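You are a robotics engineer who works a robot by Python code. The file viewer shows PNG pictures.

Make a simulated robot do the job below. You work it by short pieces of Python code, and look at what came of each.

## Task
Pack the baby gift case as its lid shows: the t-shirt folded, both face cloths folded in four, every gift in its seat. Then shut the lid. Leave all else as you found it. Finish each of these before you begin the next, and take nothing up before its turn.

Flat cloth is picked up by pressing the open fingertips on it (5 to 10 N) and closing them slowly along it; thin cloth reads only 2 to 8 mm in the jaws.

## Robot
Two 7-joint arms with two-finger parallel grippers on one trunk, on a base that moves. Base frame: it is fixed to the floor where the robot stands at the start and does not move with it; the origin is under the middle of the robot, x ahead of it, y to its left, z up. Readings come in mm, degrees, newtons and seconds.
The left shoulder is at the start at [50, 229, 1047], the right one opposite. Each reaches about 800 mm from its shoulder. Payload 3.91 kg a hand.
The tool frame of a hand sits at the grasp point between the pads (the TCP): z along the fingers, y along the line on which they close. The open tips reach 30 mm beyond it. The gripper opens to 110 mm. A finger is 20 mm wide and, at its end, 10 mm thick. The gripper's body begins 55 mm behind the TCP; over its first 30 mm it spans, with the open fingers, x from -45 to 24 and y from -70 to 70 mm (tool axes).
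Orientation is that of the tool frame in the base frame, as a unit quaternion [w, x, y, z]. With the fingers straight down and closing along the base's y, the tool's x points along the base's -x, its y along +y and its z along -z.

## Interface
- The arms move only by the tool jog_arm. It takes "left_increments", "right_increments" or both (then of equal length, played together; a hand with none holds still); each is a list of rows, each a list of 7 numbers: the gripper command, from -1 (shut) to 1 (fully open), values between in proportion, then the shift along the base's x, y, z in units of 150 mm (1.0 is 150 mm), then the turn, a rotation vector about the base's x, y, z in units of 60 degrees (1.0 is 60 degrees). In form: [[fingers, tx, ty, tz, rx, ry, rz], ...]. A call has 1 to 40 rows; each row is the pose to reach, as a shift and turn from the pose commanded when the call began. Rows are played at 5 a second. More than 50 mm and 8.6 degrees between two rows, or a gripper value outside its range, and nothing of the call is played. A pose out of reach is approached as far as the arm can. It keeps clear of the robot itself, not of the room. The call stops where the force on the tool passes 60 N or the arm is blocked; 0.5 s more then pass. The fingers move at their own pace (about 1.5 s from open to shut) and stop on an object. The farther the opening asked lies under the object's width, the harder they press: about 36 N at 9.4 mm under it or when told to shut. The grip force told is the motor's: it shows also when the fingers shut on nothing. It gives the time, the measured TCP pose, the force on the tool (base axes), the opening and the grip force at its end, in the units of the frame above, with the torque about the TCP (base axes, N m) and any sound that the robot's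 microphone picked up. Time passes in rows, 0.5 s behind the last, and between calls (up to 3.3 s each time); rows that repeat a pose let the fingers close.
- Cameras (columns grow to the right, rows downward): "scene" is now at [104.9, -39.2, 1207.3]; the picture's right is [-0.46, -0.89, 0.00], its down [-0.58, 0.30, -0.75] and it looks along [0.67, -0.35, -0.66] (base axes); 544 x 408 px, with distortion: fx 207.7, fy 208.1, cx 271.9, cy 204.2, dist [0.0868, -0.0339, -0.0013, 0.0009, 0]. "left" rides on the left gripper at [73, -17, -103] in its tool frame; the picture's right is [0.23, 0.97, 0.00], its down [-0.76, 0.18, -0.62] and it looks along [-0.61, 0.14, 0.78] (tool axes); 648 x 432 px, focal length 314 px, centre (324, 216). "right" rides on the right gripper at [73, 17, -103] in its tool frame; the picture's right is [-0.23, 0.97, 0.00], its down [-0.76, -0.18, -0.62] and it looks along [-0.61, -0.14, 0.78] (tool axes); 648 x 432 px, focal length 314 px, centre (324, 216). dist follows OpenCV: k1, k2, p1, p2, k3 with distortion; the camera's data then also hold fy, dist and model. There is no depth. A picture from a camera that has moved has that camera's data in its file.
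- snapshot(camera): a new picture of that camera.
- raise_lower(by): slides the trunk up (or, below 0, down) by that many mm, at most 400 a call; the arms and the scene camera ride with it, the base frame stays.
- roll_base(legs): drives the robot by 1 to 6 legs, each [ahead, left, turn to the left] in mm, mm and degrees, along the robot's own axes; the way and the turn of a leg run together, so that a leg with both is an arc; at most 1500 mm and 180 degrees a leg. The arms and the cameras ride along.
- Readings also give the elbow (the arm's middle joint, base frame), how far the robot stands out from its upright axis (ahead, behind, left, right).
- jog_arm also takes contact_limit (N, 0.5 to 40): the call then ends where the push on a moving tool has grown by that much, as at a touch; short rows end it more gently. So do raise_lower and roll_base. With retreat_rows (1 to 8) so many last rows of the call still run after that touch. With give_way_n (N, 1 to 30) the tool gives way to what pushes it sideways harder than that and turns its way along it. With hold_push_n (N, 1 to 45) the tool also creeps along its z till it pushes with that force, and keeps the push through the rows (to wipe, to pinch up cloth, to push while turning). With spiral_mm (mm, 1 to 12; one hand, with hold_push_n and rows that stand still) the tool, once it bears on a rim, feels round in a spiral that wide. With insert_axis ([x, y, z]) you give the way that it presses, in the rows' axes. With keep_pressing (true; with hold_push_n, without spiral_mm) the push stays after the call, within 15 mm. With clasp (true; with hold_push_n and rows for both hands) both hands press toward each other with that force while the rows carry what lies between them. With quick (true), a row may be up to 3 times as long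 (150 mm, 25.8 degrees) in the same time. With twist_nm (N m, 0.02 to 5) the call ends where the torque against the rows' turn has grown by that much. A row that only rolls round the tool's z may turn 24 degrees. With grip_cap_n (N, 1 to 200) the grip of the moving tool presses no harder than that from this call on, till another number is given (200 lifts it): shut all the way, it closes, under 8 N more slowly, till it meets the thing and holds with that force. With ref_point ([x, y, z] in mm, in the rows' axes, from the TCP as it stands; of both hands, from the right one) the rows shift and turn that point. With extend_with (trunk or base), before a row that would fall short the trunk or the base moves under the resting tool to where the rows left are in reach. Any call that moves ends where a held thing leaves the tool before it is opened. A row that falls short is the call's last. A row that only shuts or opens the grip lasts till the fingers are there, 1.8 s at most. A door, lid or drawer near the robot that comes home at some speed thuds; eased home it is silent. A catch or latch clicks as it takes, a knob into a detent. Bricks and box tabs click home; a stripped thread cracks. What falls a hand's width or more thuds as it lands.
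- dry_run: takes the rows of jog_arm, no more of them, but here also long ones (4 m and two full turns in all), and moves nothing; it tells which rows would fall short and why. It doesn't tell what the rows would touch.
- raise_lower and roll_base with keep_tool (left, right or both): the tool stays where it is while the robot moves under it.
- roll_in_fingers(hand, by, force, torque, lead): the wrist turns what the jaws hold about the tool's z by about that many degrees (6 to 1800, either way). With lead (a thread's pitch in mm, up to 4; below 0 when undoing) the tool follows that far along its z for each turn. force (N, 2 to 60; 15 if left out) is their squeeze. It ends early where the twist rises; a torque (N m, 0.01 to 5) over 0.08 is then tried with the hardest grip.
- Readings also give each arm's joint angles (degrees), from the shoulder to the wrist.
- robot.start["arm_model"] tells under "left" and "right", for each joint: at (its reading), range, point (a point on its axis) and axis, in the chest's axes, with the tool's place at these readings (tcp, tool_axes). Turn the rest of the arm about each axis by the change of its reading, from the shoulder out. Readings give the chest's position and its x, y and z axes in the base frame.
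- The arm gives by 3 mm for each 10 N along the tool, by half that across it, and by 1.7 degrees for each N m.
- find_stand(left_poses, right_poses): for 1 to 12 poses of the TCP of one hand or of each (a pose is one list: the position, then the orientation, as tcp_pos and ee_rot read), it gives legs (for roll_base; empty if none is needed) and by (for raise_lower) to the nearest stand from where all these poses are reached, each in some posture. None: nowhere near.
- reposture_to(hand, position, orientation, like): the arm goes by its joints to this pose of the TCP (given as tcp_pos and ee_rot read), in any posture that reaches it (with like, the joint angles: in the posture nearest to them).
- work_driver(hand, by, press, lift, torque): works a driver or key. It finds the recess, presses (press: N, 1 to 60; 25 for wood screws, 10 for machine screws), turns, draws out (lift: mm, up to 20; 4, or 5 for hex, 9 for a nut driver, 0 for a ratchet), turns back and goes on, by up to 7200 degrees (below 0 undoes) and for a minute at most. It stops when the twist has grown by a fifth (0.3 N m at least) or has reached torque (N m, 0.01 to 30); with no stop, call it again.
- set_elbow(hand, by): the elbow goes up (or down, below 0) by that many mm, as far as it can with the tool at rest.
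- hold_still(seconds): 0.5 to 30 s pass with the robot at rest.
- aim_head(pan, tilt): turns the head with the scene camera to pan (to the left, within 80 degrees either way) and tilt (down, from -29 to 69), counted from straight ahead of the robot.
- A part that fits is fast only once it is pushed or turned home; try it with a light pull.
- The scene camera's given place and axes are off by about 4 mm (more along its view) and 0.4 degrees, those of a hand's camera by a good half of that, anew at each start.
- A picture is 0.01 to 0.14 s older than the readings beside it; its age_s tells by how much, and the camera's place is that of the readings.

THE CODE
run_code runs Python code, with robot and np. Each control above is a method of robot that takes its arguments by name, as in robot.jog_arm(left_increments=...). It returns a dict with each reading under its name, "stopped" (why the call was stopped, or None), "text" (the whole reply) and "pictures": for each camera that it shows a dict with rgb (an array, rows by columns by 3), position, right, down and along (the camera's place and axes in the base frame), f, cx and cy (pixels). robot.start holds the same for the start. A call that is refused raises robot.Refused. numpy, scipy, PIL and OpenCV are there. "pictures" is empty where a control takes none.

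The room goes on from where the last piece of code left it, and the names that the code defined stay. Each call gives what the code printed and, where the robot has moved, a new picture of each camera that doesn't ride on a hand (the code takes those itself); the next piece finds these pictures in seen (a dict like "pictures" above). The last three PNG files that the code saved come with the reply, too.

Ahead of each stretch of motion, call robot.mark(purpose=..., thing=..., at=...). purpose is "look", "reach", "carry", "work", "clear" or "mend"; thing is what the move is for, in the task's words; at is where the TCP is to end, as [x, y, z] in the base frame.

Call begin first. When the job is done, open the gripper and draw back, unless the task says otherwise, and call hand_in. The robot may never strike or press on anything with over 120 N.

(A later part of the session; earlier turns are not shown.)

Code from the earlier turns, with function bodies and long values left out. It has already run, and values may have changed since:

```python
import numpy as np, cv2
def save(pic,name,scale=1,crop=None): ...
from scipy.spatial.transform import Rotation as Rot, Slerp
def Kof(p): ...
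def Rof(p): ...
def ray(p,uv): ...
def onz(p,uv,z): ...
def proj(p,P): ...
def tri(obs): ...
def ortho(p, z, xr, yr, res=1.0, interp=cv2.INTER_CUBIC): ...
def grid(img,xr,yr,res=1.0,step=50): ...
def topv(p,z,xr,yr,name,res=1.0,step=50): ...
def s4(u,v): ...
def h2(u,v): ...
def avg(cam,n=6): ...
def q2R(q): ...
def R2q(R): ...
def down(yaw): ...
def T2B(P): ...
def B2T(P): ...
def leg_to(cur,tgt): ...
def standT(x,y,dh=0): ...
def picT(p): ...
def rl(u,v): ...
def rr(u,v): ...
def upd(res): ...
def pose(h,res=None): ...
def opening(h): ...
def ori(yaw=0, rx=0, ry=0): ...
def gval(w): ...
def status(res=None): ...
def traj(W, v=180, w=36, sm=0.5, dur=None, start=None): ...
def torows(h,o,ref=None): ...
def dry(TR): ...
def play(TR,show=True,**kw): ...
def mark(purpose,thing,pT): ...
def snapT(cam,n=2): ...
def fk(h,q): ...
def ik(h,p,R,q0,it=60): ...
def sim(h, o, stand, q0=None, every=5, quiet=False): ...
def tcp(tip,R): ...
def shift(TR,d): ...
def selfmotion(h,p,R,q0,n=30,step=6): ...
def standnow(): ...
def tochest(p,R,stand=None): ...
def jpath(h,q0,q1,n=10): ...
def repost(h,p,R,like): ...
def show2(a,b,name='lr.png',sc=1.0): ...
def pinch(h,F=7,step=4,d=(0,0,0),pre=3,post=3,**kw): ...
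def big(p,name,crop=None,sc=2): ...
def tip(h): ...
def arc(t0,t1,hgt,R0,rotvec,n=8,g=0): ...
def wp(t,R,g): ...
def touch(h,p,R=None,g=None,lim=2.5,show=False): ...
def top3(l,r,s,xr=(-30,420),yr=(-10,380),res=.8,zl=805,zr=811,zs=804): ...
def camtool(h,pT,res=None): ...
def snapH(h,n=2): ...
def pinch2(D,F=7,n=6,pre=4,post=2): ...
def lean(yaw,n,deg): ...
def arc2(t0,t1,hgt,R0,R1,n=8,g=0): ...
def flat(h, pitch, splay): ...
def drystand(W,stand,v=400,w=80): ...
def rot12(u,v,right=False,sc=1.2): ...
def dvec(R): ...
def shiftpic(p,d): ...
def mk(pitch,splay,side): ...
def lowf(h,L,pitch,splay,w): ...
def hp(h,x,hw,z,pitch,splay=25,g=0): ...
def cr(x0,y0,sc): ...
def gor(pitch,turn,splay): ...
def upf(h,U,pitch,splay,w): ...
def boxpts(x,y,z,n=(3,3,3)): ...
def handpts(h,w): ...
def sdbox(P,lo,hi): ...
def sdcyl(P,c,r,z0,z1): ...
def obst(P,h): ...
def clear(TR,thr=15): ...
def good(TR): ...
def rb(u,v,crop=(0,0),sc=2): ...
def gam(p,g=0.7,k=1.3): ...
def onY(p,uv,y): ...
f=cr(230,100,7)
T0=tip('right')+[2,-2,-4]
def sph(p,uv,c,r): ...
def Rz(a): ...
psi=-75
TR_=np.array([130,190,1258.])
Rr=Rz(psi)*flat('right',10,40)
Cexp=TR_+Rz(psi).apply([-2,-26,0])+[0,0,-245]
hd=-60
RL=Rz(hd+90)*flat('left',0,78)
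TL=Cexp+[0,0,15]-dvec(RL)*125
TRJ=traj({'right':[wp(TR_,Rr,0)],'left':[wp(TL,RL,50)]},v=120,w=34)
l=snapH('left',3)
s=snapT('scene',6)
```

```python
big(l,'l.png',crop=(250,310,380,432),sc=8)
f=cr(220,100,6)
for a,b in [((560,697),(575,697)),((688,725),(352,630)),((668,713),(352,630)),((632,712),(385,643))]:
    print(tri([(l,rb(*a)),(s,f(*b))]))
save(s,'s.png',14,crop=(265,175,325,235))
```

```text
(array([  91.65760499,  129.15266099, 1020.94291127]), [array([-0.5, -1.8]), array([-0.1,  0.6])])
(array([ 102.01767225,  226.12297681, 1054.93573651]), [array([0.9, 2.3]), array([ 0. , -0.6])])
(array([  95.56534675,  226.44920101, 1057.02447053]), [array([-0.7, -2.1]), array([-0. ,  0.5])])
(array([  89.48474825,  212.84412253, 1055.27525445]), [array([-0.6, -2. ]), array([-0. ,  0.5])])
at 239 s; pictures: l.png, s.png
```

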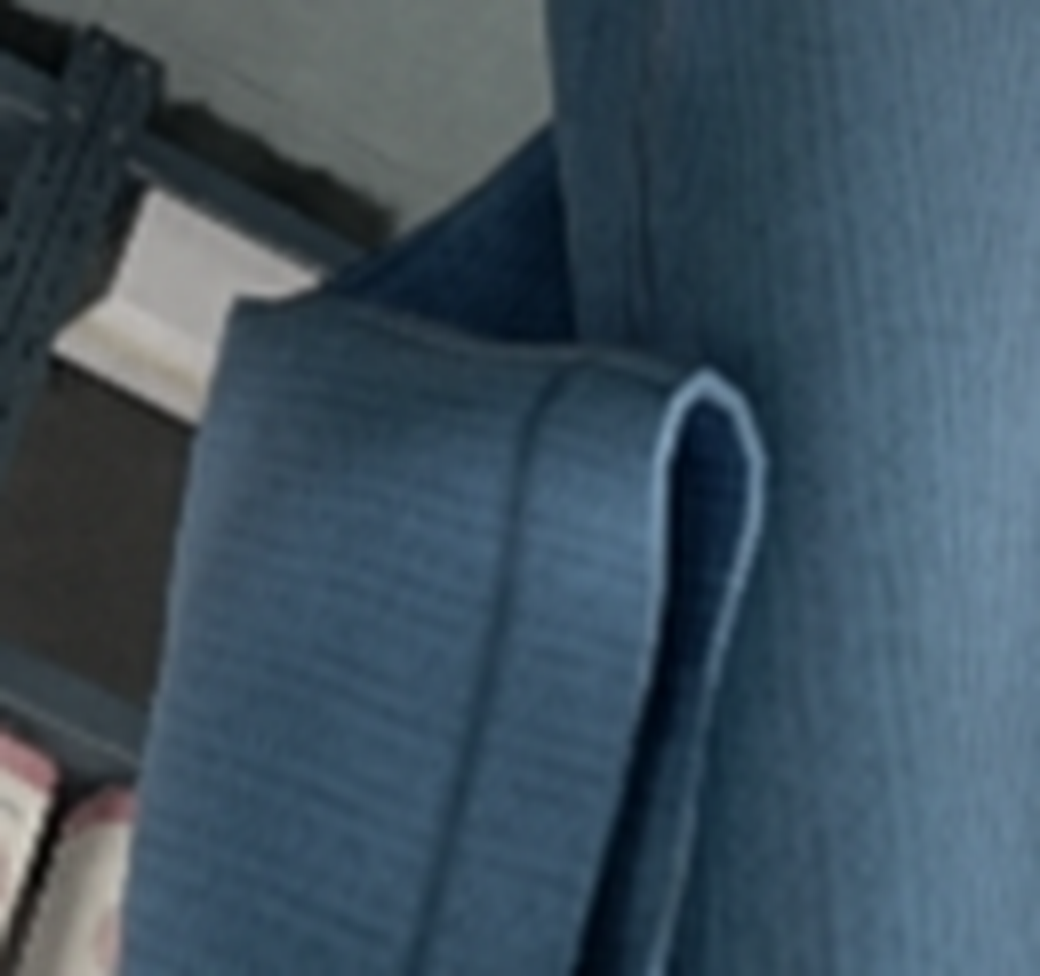

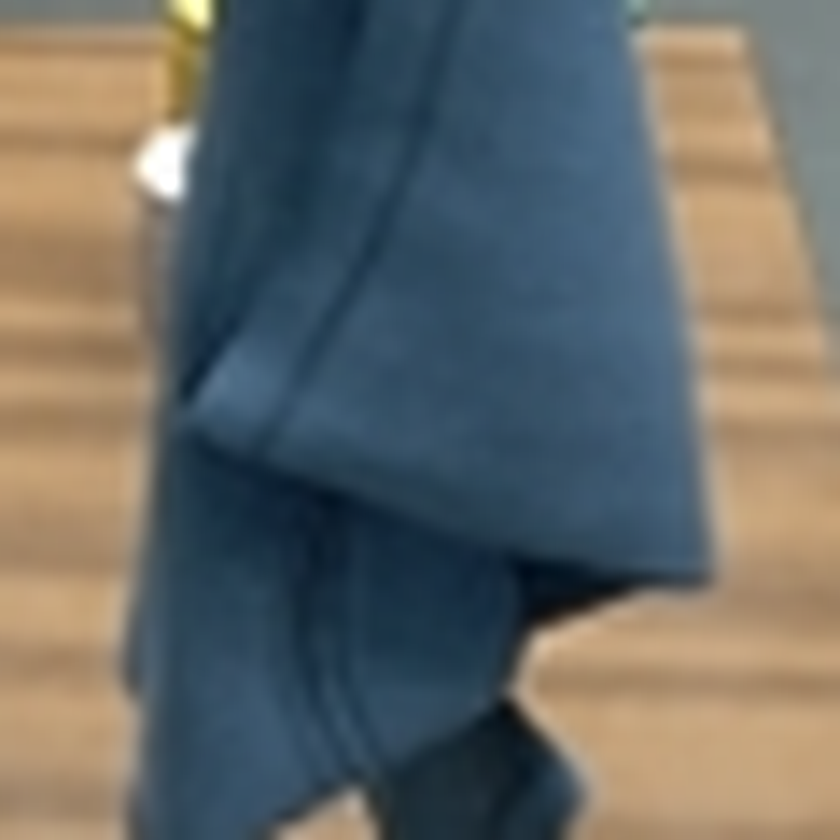

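```python
RL=flat('left',0,70)
G=np.array([91,197,1060.])
pre=G-dvec(RL)*52
TRJ=traj({'left':[wp(pre+[-15,15,0],Rz(8)*RL,42),wp(pre,RL,40)]},v=120,w=36,sm=0.4)
if good(TRJ):
    clear(TRJ); mark('reach','t-shirt',tcp(G,RL)); play(TRJ)
l=snapH('left',3);s=snapT('scene',6)
big(l,'l.png',sc=2); save(s,'s.png',8,crop=(230,160,340,260))
```

```text
dry 7 rows: every row is in reach
clear left 7 {}
t 241.2 stopped None
left p [  90.4  274.2 1088.2] z [-0.   -0.94 -0.34] y [-1.  0. -0.] F [ 0.3 -0.2 -0.5] open 41.5 gf 0.1 elb [-115.  666. 1208.] q [81, 42, -94, 91, -25, 40, -83]
right p [ 110.2  189.  1280.4] z [ 0.66  0.03 -0.75] y [ 0.26 -0.95  0.18] F [ 0.5 -0.3 -0.5] open 2.2 gf 36.2 elb [-143.  -89. 1450.] q [135, 22, -111, 101, -90, 68, 60]
base [-408.  244.] -0.1 chest z 1248.9 out [550.0, 300.0, 490.0, 400.0]
  >> left joints allow a turn about the tool's z of: [110.0, -300.0]
  >> stops so far: 1, the hardest at 68 N
at 241 s; pictures: scene, l.png, s.png
```

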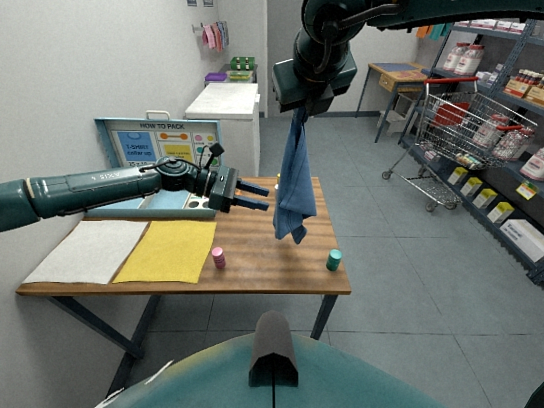

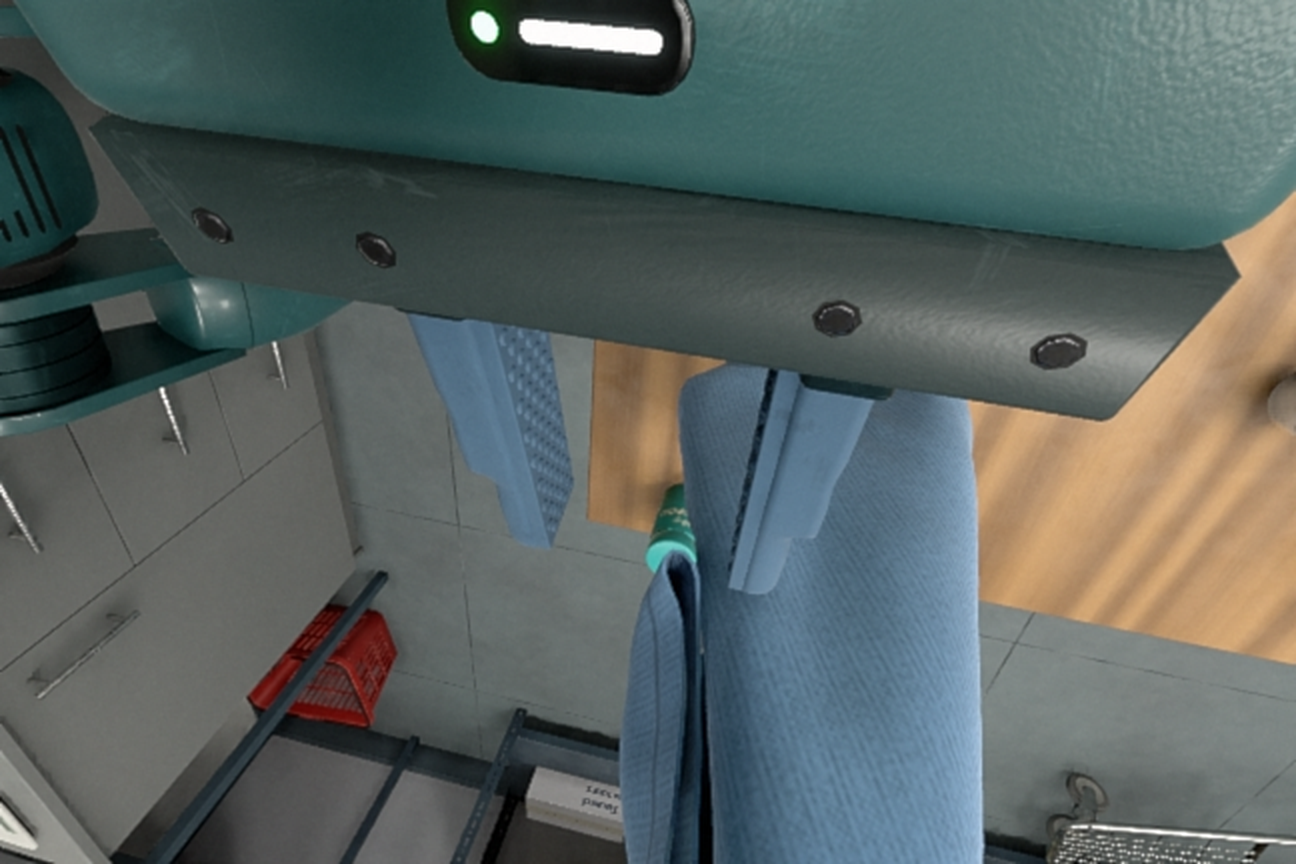

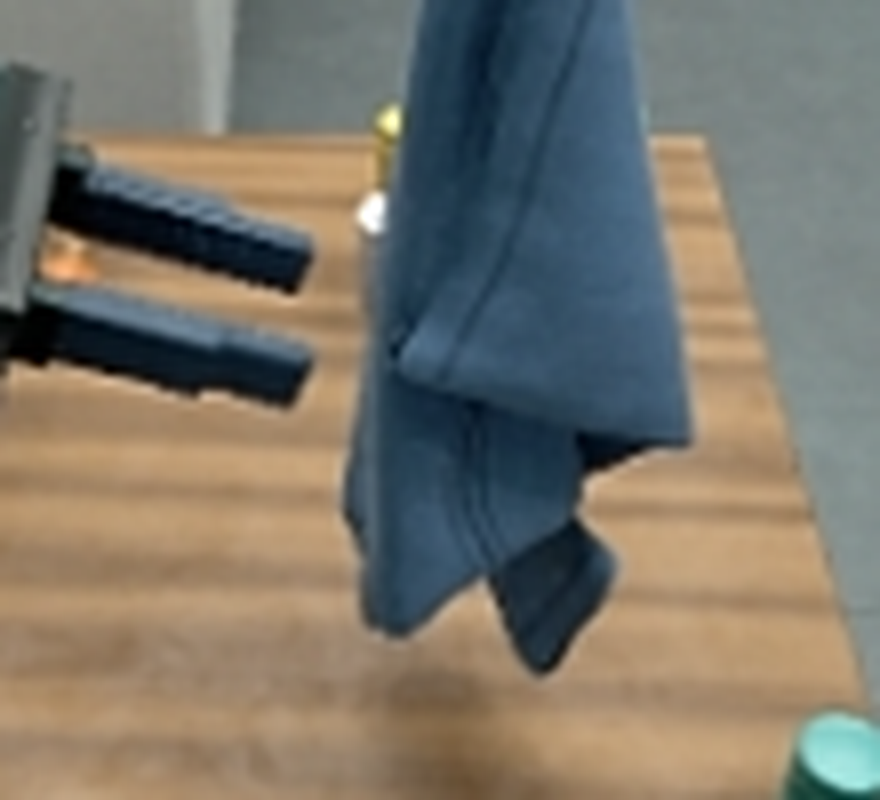

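```python
f=cr(230,160,8)
print(tri([(l,rb(678,556)),(s,f(400,368))]))
for uv in [(700,600),(700,660),(706,700),(712,800),(655,600),(625,750)]:
    print(uv,onY(l,rb(*uv),224).round(1),onY(l,rb(*uv),205).round(1))
print('far tip',onY(l,rb(730,588),243),'near',onY(l,rb(552,545),243), tip('left'))
big(l,'l.png',crop=(290,240,400,400),sc=6)
```

```text
(array([  96.41684239,  221.80369512, 1056.74336072]), [array([1. , 3.2]), array([ 0.5, -0.6])])
(700, 600) [ 106.1  224.  1076.2] [ 105.8  205.  1058.1]
(700, 660) [ 108.7  224.  1094.9] [ 108.9  205.  1079.6]
(706, 700) [ 111.5  224.  1105.1] [ 112.1  205.  1091.4]
(712, 800) [ 115.6  224.  1126.5] [ 116.7  205.  1116. ]
(655, 600) [  94.6  224.  1079.5] [  92.6  205.  1061.9]
(625, 750) [  96.8  224.  1121. ] [  95.1  205.  1109.7]
far tip [ 112.50506728  243.         1088.75236785] near [  69.13010565  243.         1086.97266847] [  90.37872234  245.90754521 1078.13550324]
at 241 s; pictures: l.png
```

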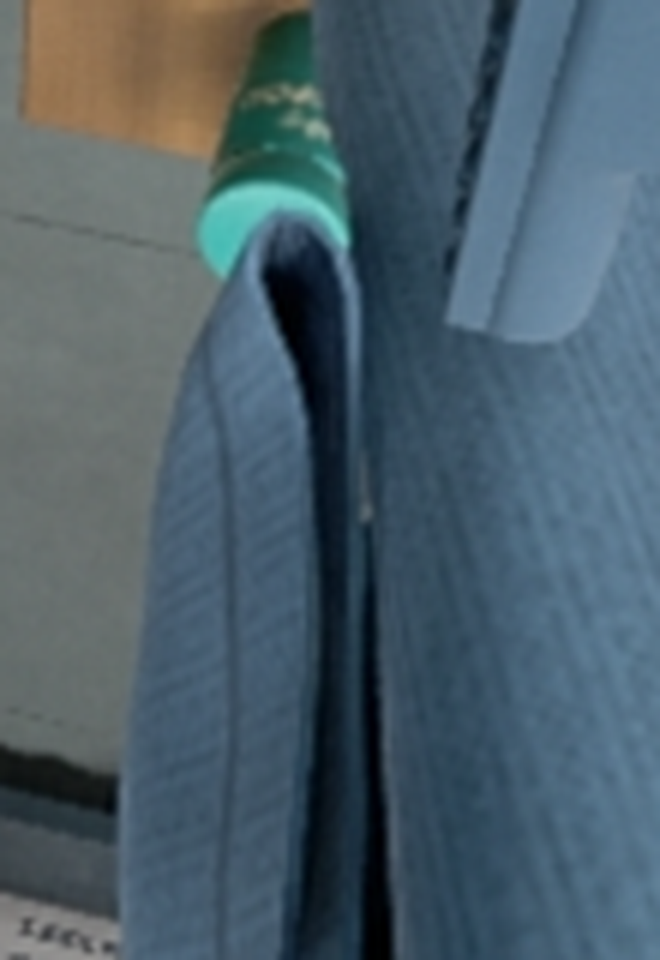

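```python
G=np.array([89.5,197,1060.])
TRJ=traj({'left':[wp(G,RL,40),wp(G+[7,0,0],RL,0),wp(G+[7,0,0],RL,0)]},v=70,sm=0.25,dur=[None,0.8,0.3])
play(TRJ)
l=snapH('left',3);s=snapT('scene',4)
big(l,'l.png',sc=2); save(s,'s.png',8,crop=(230,160,340,260))
```

```text
t 248.4 stopped None
left p [  96.5  225.  1070.3] z [ 0.   -0.94 -0.34] y [-1. -0. -0.] F [ 0.4 -0.2 -0.7] open 0.0 gf 4.5 elb [ -91.  629. 1202.] q [80, 34, -96, 87, -25, 35, -83]
right p [ 110.   189.  1280.5] z [ 0.66  0.03 -0.75] y [ 0.26 -0.95  0.18] F [ 0.2 -0.3 -0.8] open 2.2 gf 35.6 elb [-143.  -89. 1450.] q [135, 23, -111, 101, -90, 68, 60]
base [-408.  244.] -0.1 chest z 1249.3 out [560.0, 300.0, 450.0, 400.0]
  >> left joints allow a turn about the tool's z of: [110.0, -300.0]
  >> stops so far: 1, the hardest at 68 N
at 248 s; pictures: scene, l.png, s.png
```

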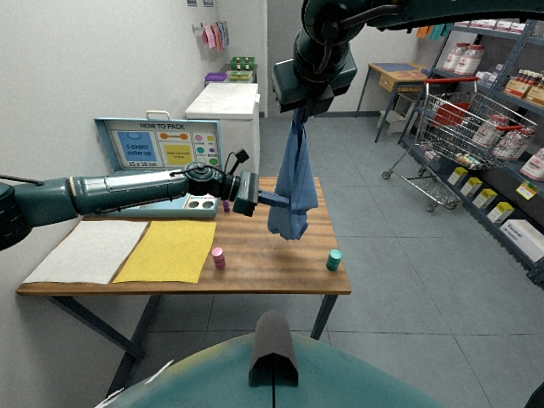

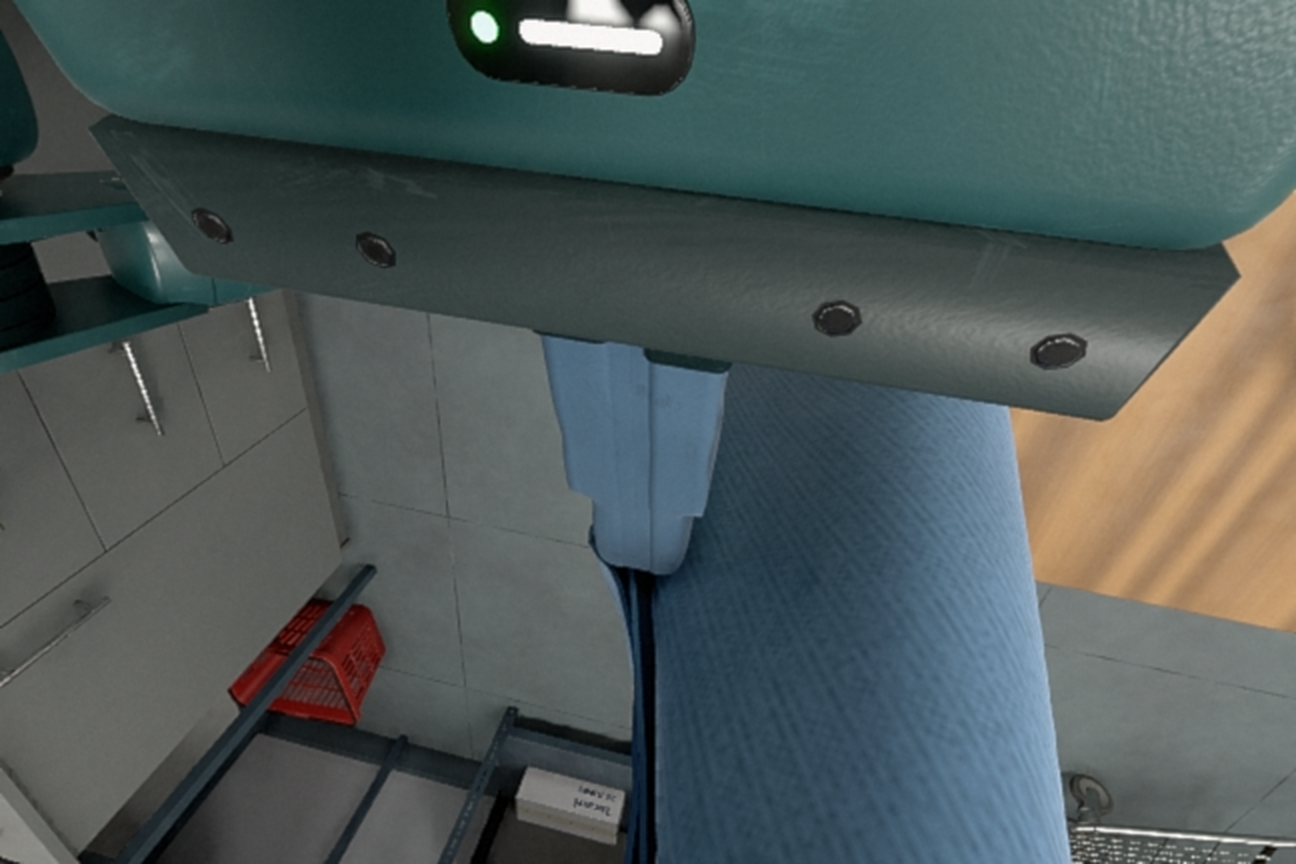

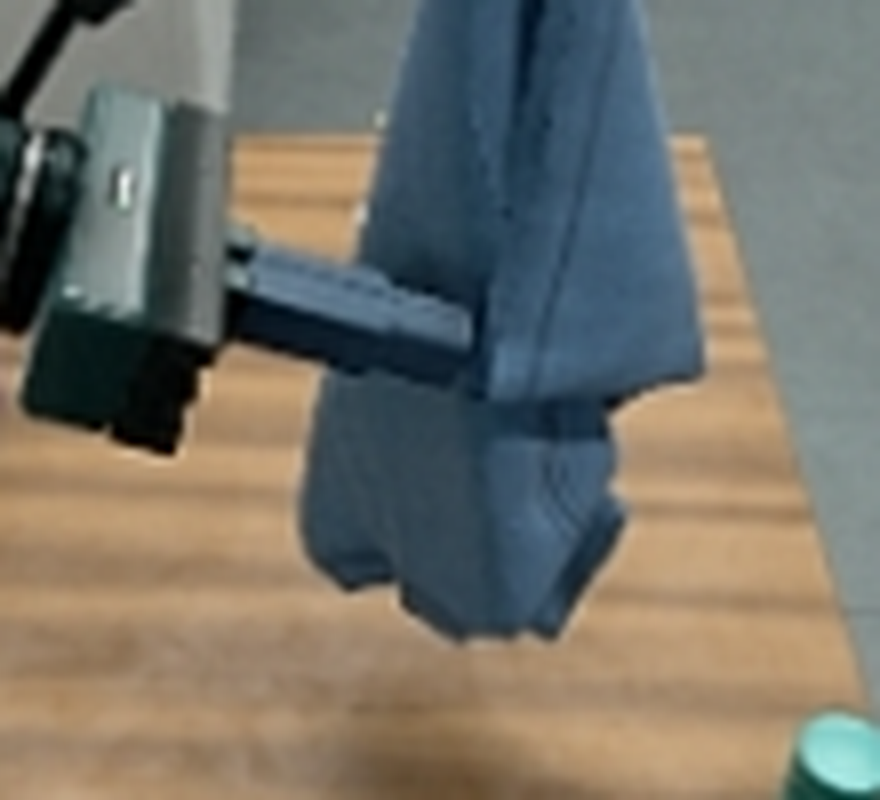

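```python
mark('mend','t-shirt',tcp([118,190,1056],RL))
TRJ=traj({'left':[wp([118,190,1056],RL,80)]},v=40,sm=0.3)
play(TRJ)
l=snapH('left',3);s=snapT('scene',4)
big(l,'l.png',sc=2); save(s,'s.png',8,crop=(230,150,340,250))
```

```text
t 250.3 stopped None
left p [ 117.9  217.7 1066.4] z [-0.   -0.94 -0.35] y [-1.    0.01 -0.  ] F [ 0.3 -0.2 -0.4] open 80.0 gf 0.0 elb [ -81.  611. 1197.] q [80, 30, -95, 80, -25, 39, -84]
right p [ 110.   189.  1280.5] z [ 0.66  0.03 -0.75] y [ 0.26 -0.95  0.18] F [ 0.5 -0.4 -0.6] open 2.2 gf 36.0 elb [-143.  -89. 1450.] q [135, 22, -111, 101, -90, 68, 60]
base [-408.  244.] -0.1 chest z 1249.3 out [580.0, 300.0, 440.0, 400.0]
  >> left joints allow a turn about the tool's z of: [110.0, -300.0]
  >> stops so far: 1, the hardest at 68 N
at 251 s; pictures: scene, l.png, s.png
```

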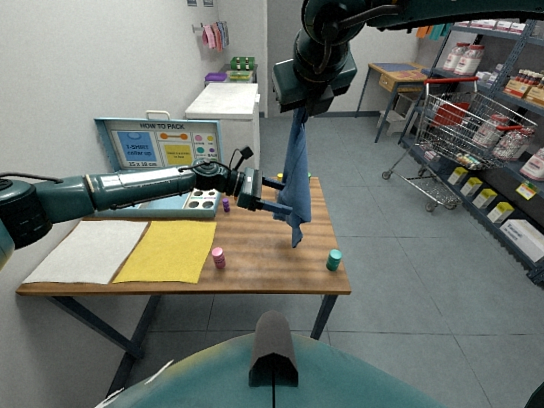

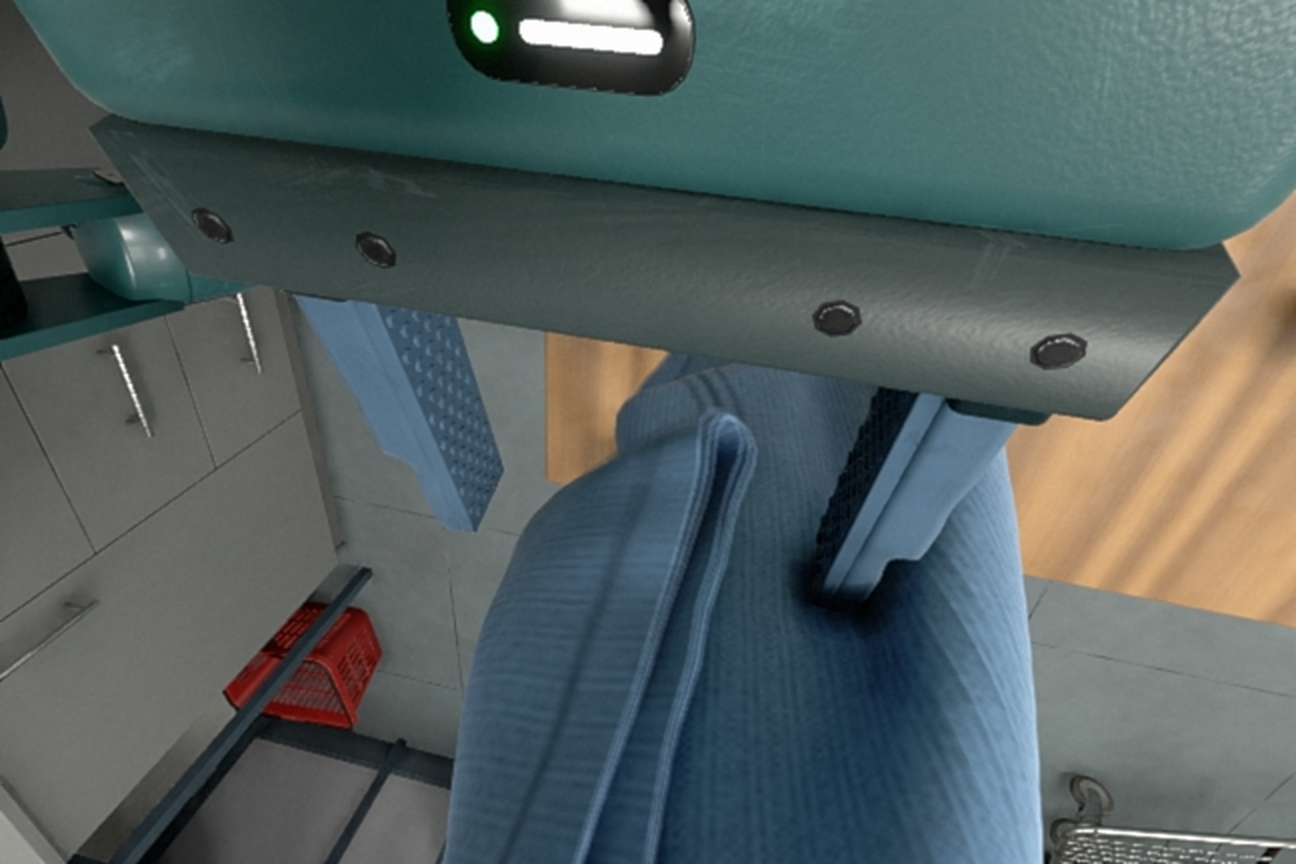

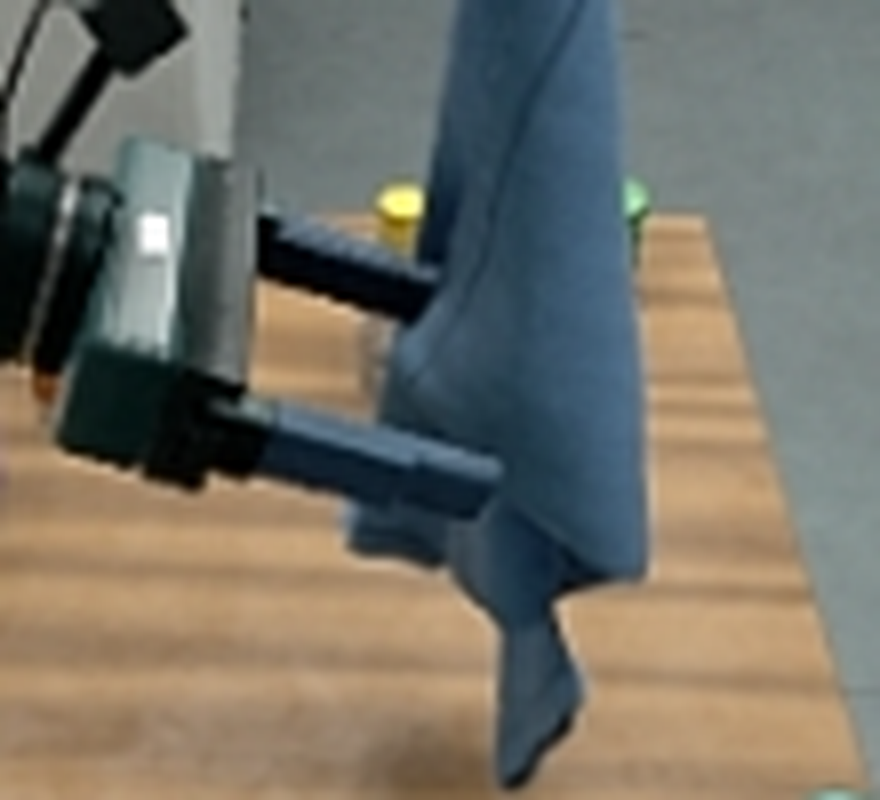

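```python
f=cr(230,150,8)
print(tri([(l,rb(722,415)),(s,f(388,375))]))
print(tri([(l,rb(722,415)),(s,f(395,355))]))
print(tri([(l,rb(665,448)),(s,f(412,385))]))
for uv in [(720,415),(690,520),(660,620),(600,800),(530,520),(480,640),(735,520),(700,650)]:
    print(uv,[onY(l,rb(*uv),y).round().tolist() for y in (190,205,220)])
print(tip('left'))
save(s,'s.png',16,crop=(265,170,315,225))
```

```text
(array([ 131.67839981,  225.57232966, 1055.96082888]), [array([0.2, 1.3]), array([ 0.2, -0.1])])
(array([ 132.75843167,  225.67890344, 1061.55966837]), [array([-0.9, -5.4]), array([-0.7,  0.5])])
(array([ 120.89791954,  218.05679923, 1060.84109143]), [array([0.3, 1.6]), array([ 0.2, -0.2])])
(720, 415) [[129.0, 190.0, 994.0], [130.0, 205.0, 1020.0], [131.0, 220.0, 1047.0]]
(690, 520) [[128.0, 190.0, 1050.0], [129.0, 205.0, 1068.0], [130.0, 220.0, 1086.0]]
(660, 620) [[127.0, 190.0, 1083.0], [128.0, 205.0, 1097.0], [130.0, 220.0, 1110.0]]
(600, 800) [[125.0, 190.0, 1121.0], [126.0, 205.0, 1129.0], [128.0, 220.0, 1137.0]]
(530, 520) [[90.0, 190.0, 1061.0], [97.0, 205.0, 1078.0], [104.0, 220.0, 1095.0]]
(480, 640) [[94.0, 190.0, 1098.0], [100.0, 205.0, 1109.0], [106.0, 220.0, 1121.0]]
(735, 520) [[139.0, 190.0, 1046.0], [138.0, 205.0, 1065.0], [138.0, 220.0, 1084.0]]
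(700, 650) [[136.0, 190.0, 1089.0], [136.0, 205.0, 1101.0], [136.0, 220.0, 1114.0]]
[ 117.79737156  189.58040615 1055.97682239]
at 251 s; pictures: s.png
```

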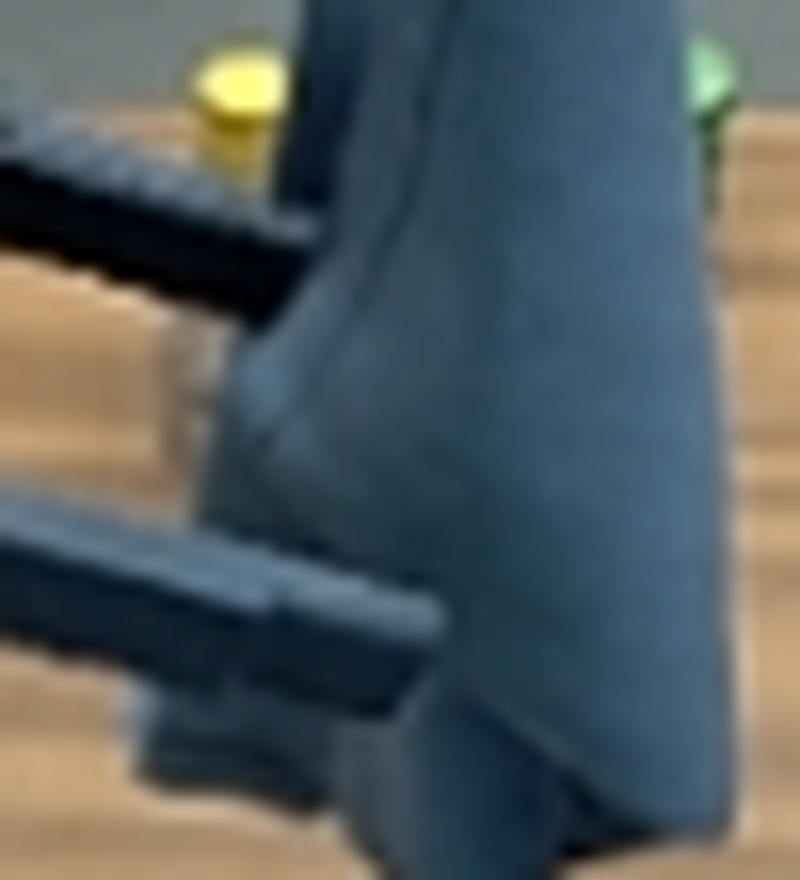

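```python
G=np.array([147,193,1057.])
TRJ=traj({'left':[wp(G,RL,0),wp(G+[-4,3,1],RL,0)]},v=70,sm=0.2,dur=[1.3,0.5])
play(TRJ)
l=snapH('left',3);s=snapT('scene',4)
big(l,'l.png',sc=2); save(s,'s.png',8,crop=(230,150,340,250))
```

```text
t 255.1 stopped None
left p [ 143.9  224.1 1068.4] z [ 0.   -0.94 -0.34] y [-1. -0.  0.] F [ 0.4 -0.2 -0.7] open 3.1 gf 6.6 elb [ -77.  598. 1193.] q [79, 28, -93, 72, -24, 44, -85]
right p [ 110.   189.1 1280.5] z [ 0.66  0.03 -0.75] y [ 0.26 -0.95  0.18] F [ 0.4 -0.3 -0.6] open 2.2 gf 36.0 elb [-143.  -89. 1450.] q [135, 23, -111, 101, -90, 68, 60]
base [-408.  244.] -0.1 chest z 1249.3 out [610.0, 300.0, 420.0, 400.0]
  >> left joints allow a turn about the tool's z of: [100.0, -300.0]
  >> stops so far: 1, the hardest at 68 N
at 255 s; pictures: scene, l.png, s.png
```

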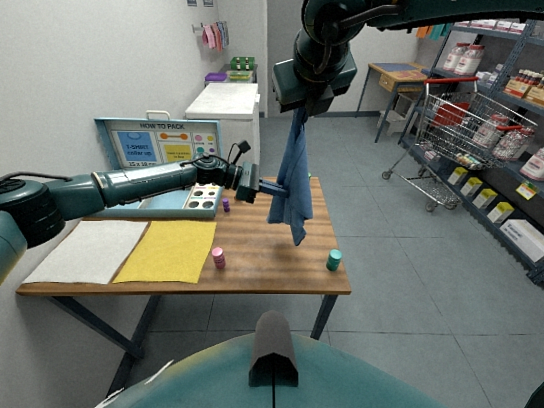

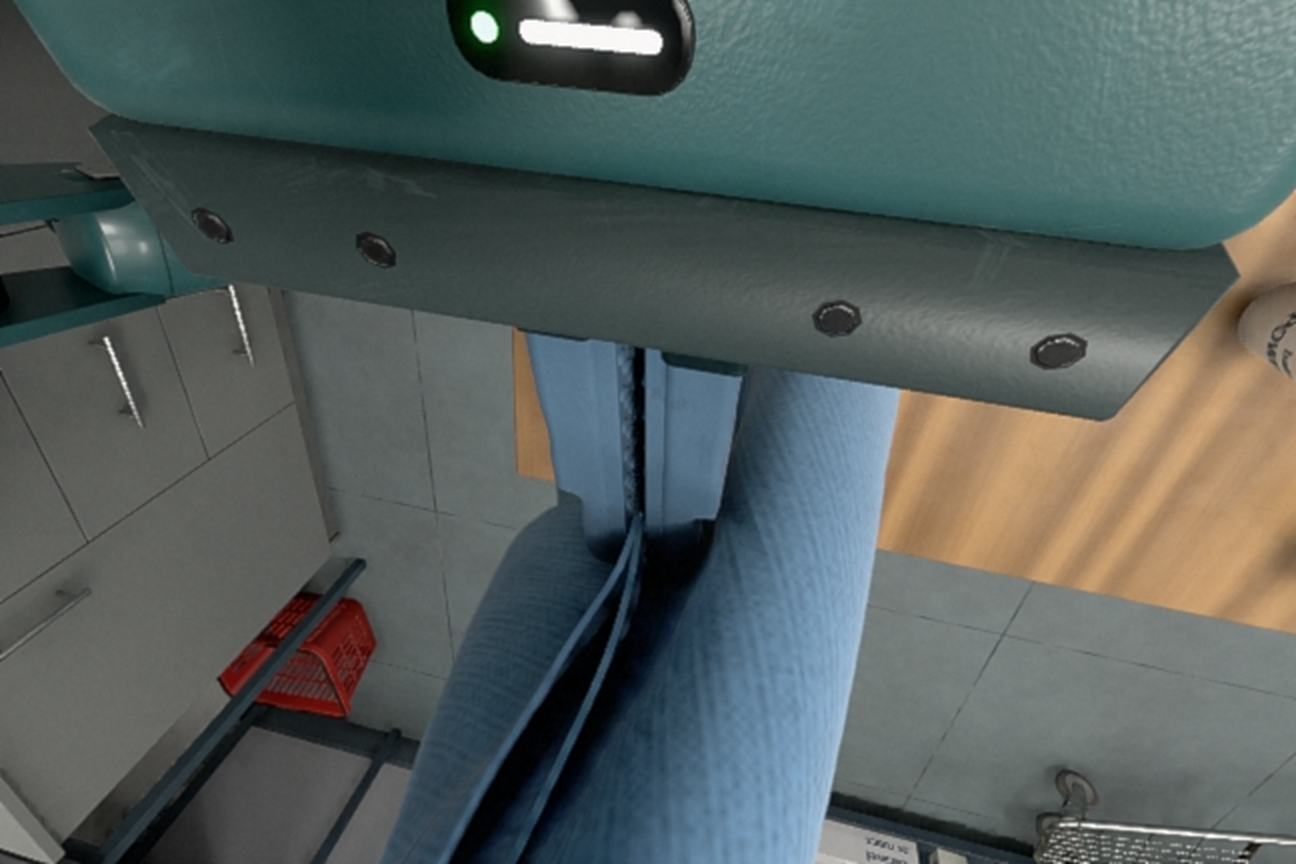

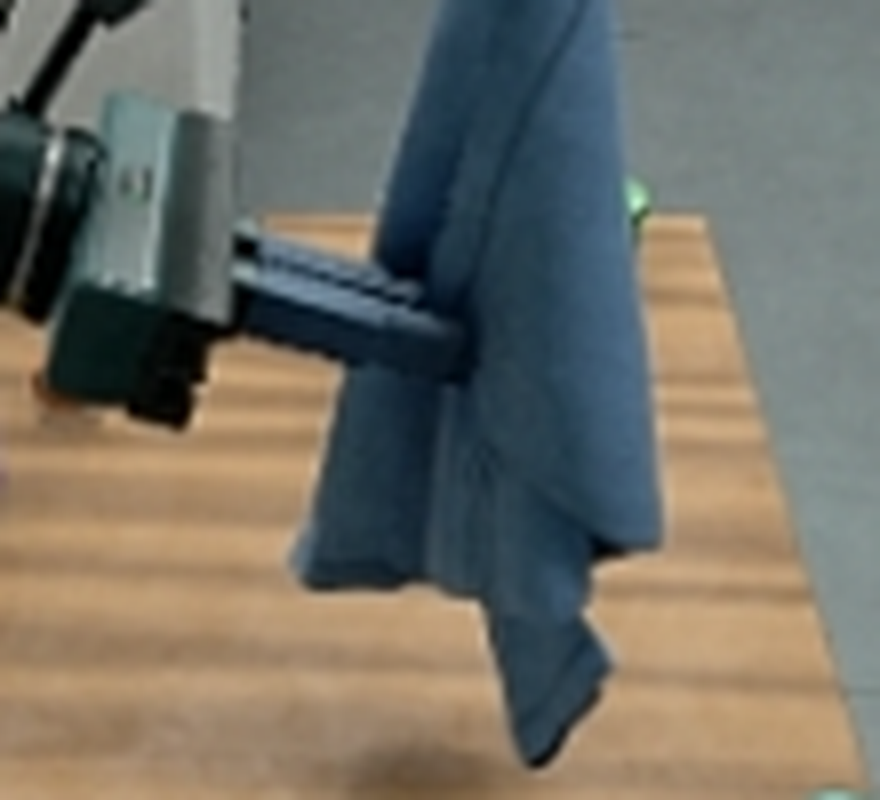

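```python
r=snapH('right',3); big(r,'r.png',crop=(200,130,460,400),sc=3.5)
t0=tip('right'); t1=np.array([150,135,1240.])
Wl=[];Wr=[]
for a,dx in [(15,-5),(40,-15),(65,-8),(90,0)]:
    k=a/90; tr=t0*(1-k)+t1*k
    tl=tr+[dx,198*np.sin(np.radians(a)),-198*np.cos(np.radians(a))-4*k]
    Wr.append(wp(tr,Rz(-75-10*k)*flat('right',10-10*k,40-15*k),0)); Wl.append(wp(tl,flat('left',5*k,70-45*k),0))
TRJ=traj({'left':Wl,'right':Wr},v=130,w=34)
good(TRJ); clear(TRJ); sim('right',TRJ['right'],standnow()); sim('left',TRJ['left'],standnow())
```

```text
dry 13 rows: every row is in reach
clear left 13 {}
clear right 13 {}
right 0 [ 111.  188. 1280.] q [135, 23, -111, 101, -90, 68, 59] err 0.0 0.0 elb [-142.  -89. 1450.] wr [ -13.  181. 1424.]
right 5 [ 123.  163. 1274.] q [132, 25, -111, 95, -82, 71, 56] err 0.1 0.0 elb [-136.  -99. 1438.] wr [  19.  158. 1433.]
right 10 [ 135.  138. 1268.] q [130, 26, -111, 89, -76, 74, 53] err 0.1 0.0 elb [-131. -107. 1426.] wr [  52.  131. 1439.]
right 12 [ 137.  134. 1267.] q [129, 26, -111, 87, -75, 75, 52] err 0.0 0.0 elb [-130. -108. 1424.] wr [  57.  127. 1439.]
left 0 [ 142.  229. 1070.] q [80, 29, -94, 74, -25, 43, -84] err 0.1 0.0 elb [ -78.  603. 1198.] wr [ 141.  407. 1137.]
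left 5 [ 126.  319. 1127.] q [103, 39, -109, 85, -37, 50, -66] err 0.0 0.0 elb [-107.  652. 1299.] wr [ 120.  461. 1254.]
left 10 [ 144.  346. 1243.] q [122, 30, -113, 73, -42, 72, -55] err 0.0 0.0 elb [-114.  609. 1389.] wr [ 131.  436. 1410.]
left 12 [ 148.  346. 1263.] q [124, 27, -113, 70, -43, 76, -55] err 0.1 0.0 elb [-114.  595. 1401.] wr [ 132.  426. 1435.]
at 257 s; pictures: scene, r.png
```

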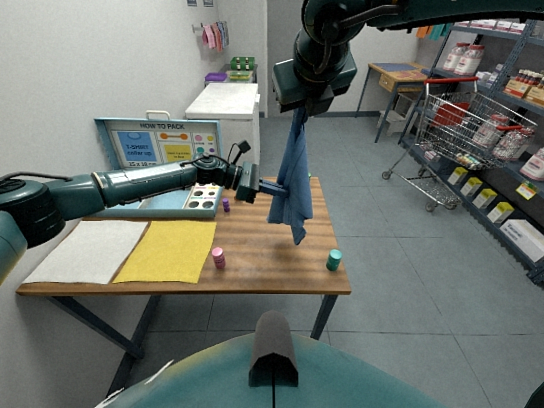

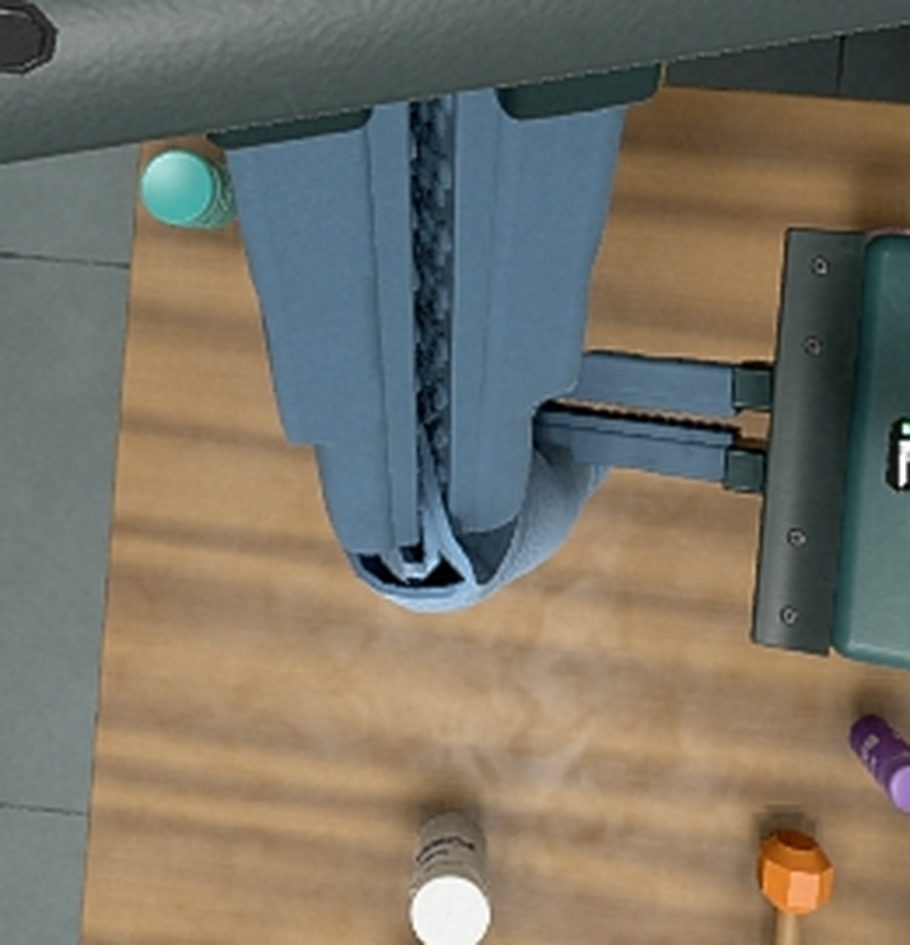

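```python
mark('mend','t-shirt',Wl[-1][0])
play(TRJ)
l=snapH('left',2);r=snapH('right',2);s=snapT('scene',4)
show2(l,r,sc=1.2); save(s,'s.png',5,crop=(190,80,380,280))
```

```text
t 259.9 stopped None
left p [ 146.7  345.9 1262.9] z [ 0.08 -0.42 -0.9 ] y [-1.   -0.   -0.09] F [-0.2 -0.7 -0.7] open 3.1 gf 6.9 elb [-115.  596. 1402.] q [124, 27, -114, 70, -43, 75, -55]
right p [ 137.6  134.  1267.7] z [ 0.42  0.04 -0.91] y [ 0.09 -1.   -0.  ] F [ 0.3  1.3 -0.3] open 2.2 gf 35.7 elb [-130. -107. 1425.] q [129, 26, -111, 87, -74, 75, 52]
base [-408.  244.] -0.1 chest z 1248.6 out [600.0, 300.0, 430.0, 420.0]
  >> left joints allow a turn about the tool's z of: [120.0, -240.0]
  >> right joints allow a turn about the tool's z of: [130.0, -220.0]
  >> stops so far: 1, the hardest at 68 N
at 260 s; pictures: scene, lr.png, s.png
```

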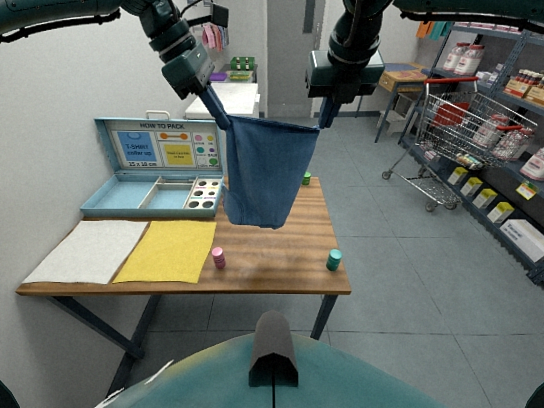

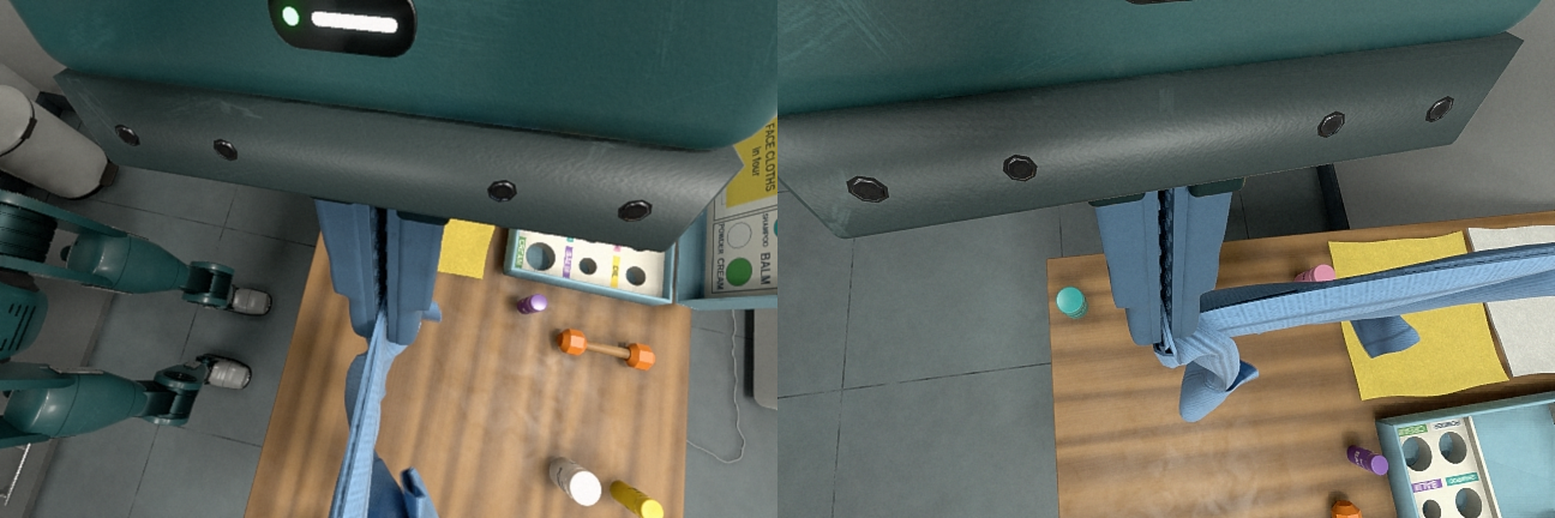

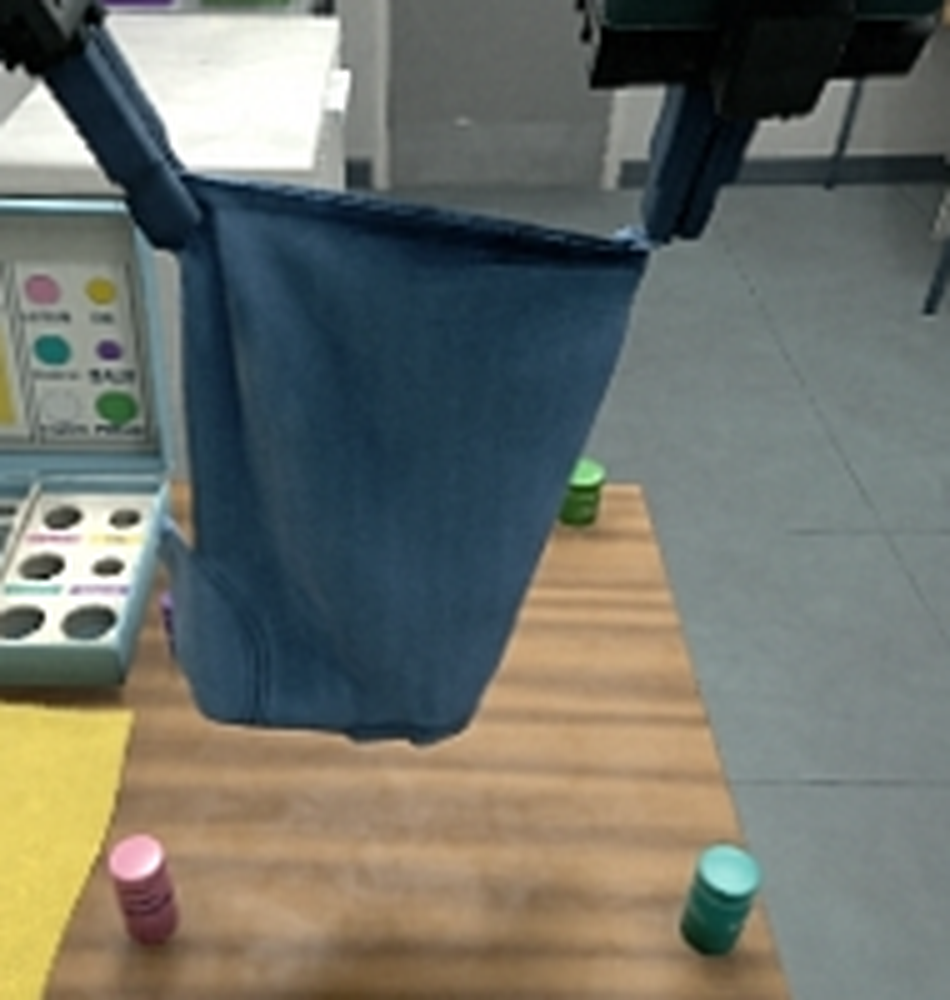

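```python
r=snapH('right',4); big(r,'r.png',crop=(270,200,470,370),sc=6)
save(s,'s.png',14,crop=(290,100,345,150))
```

```text
at 262 s; pictures: r.png, s.png
```

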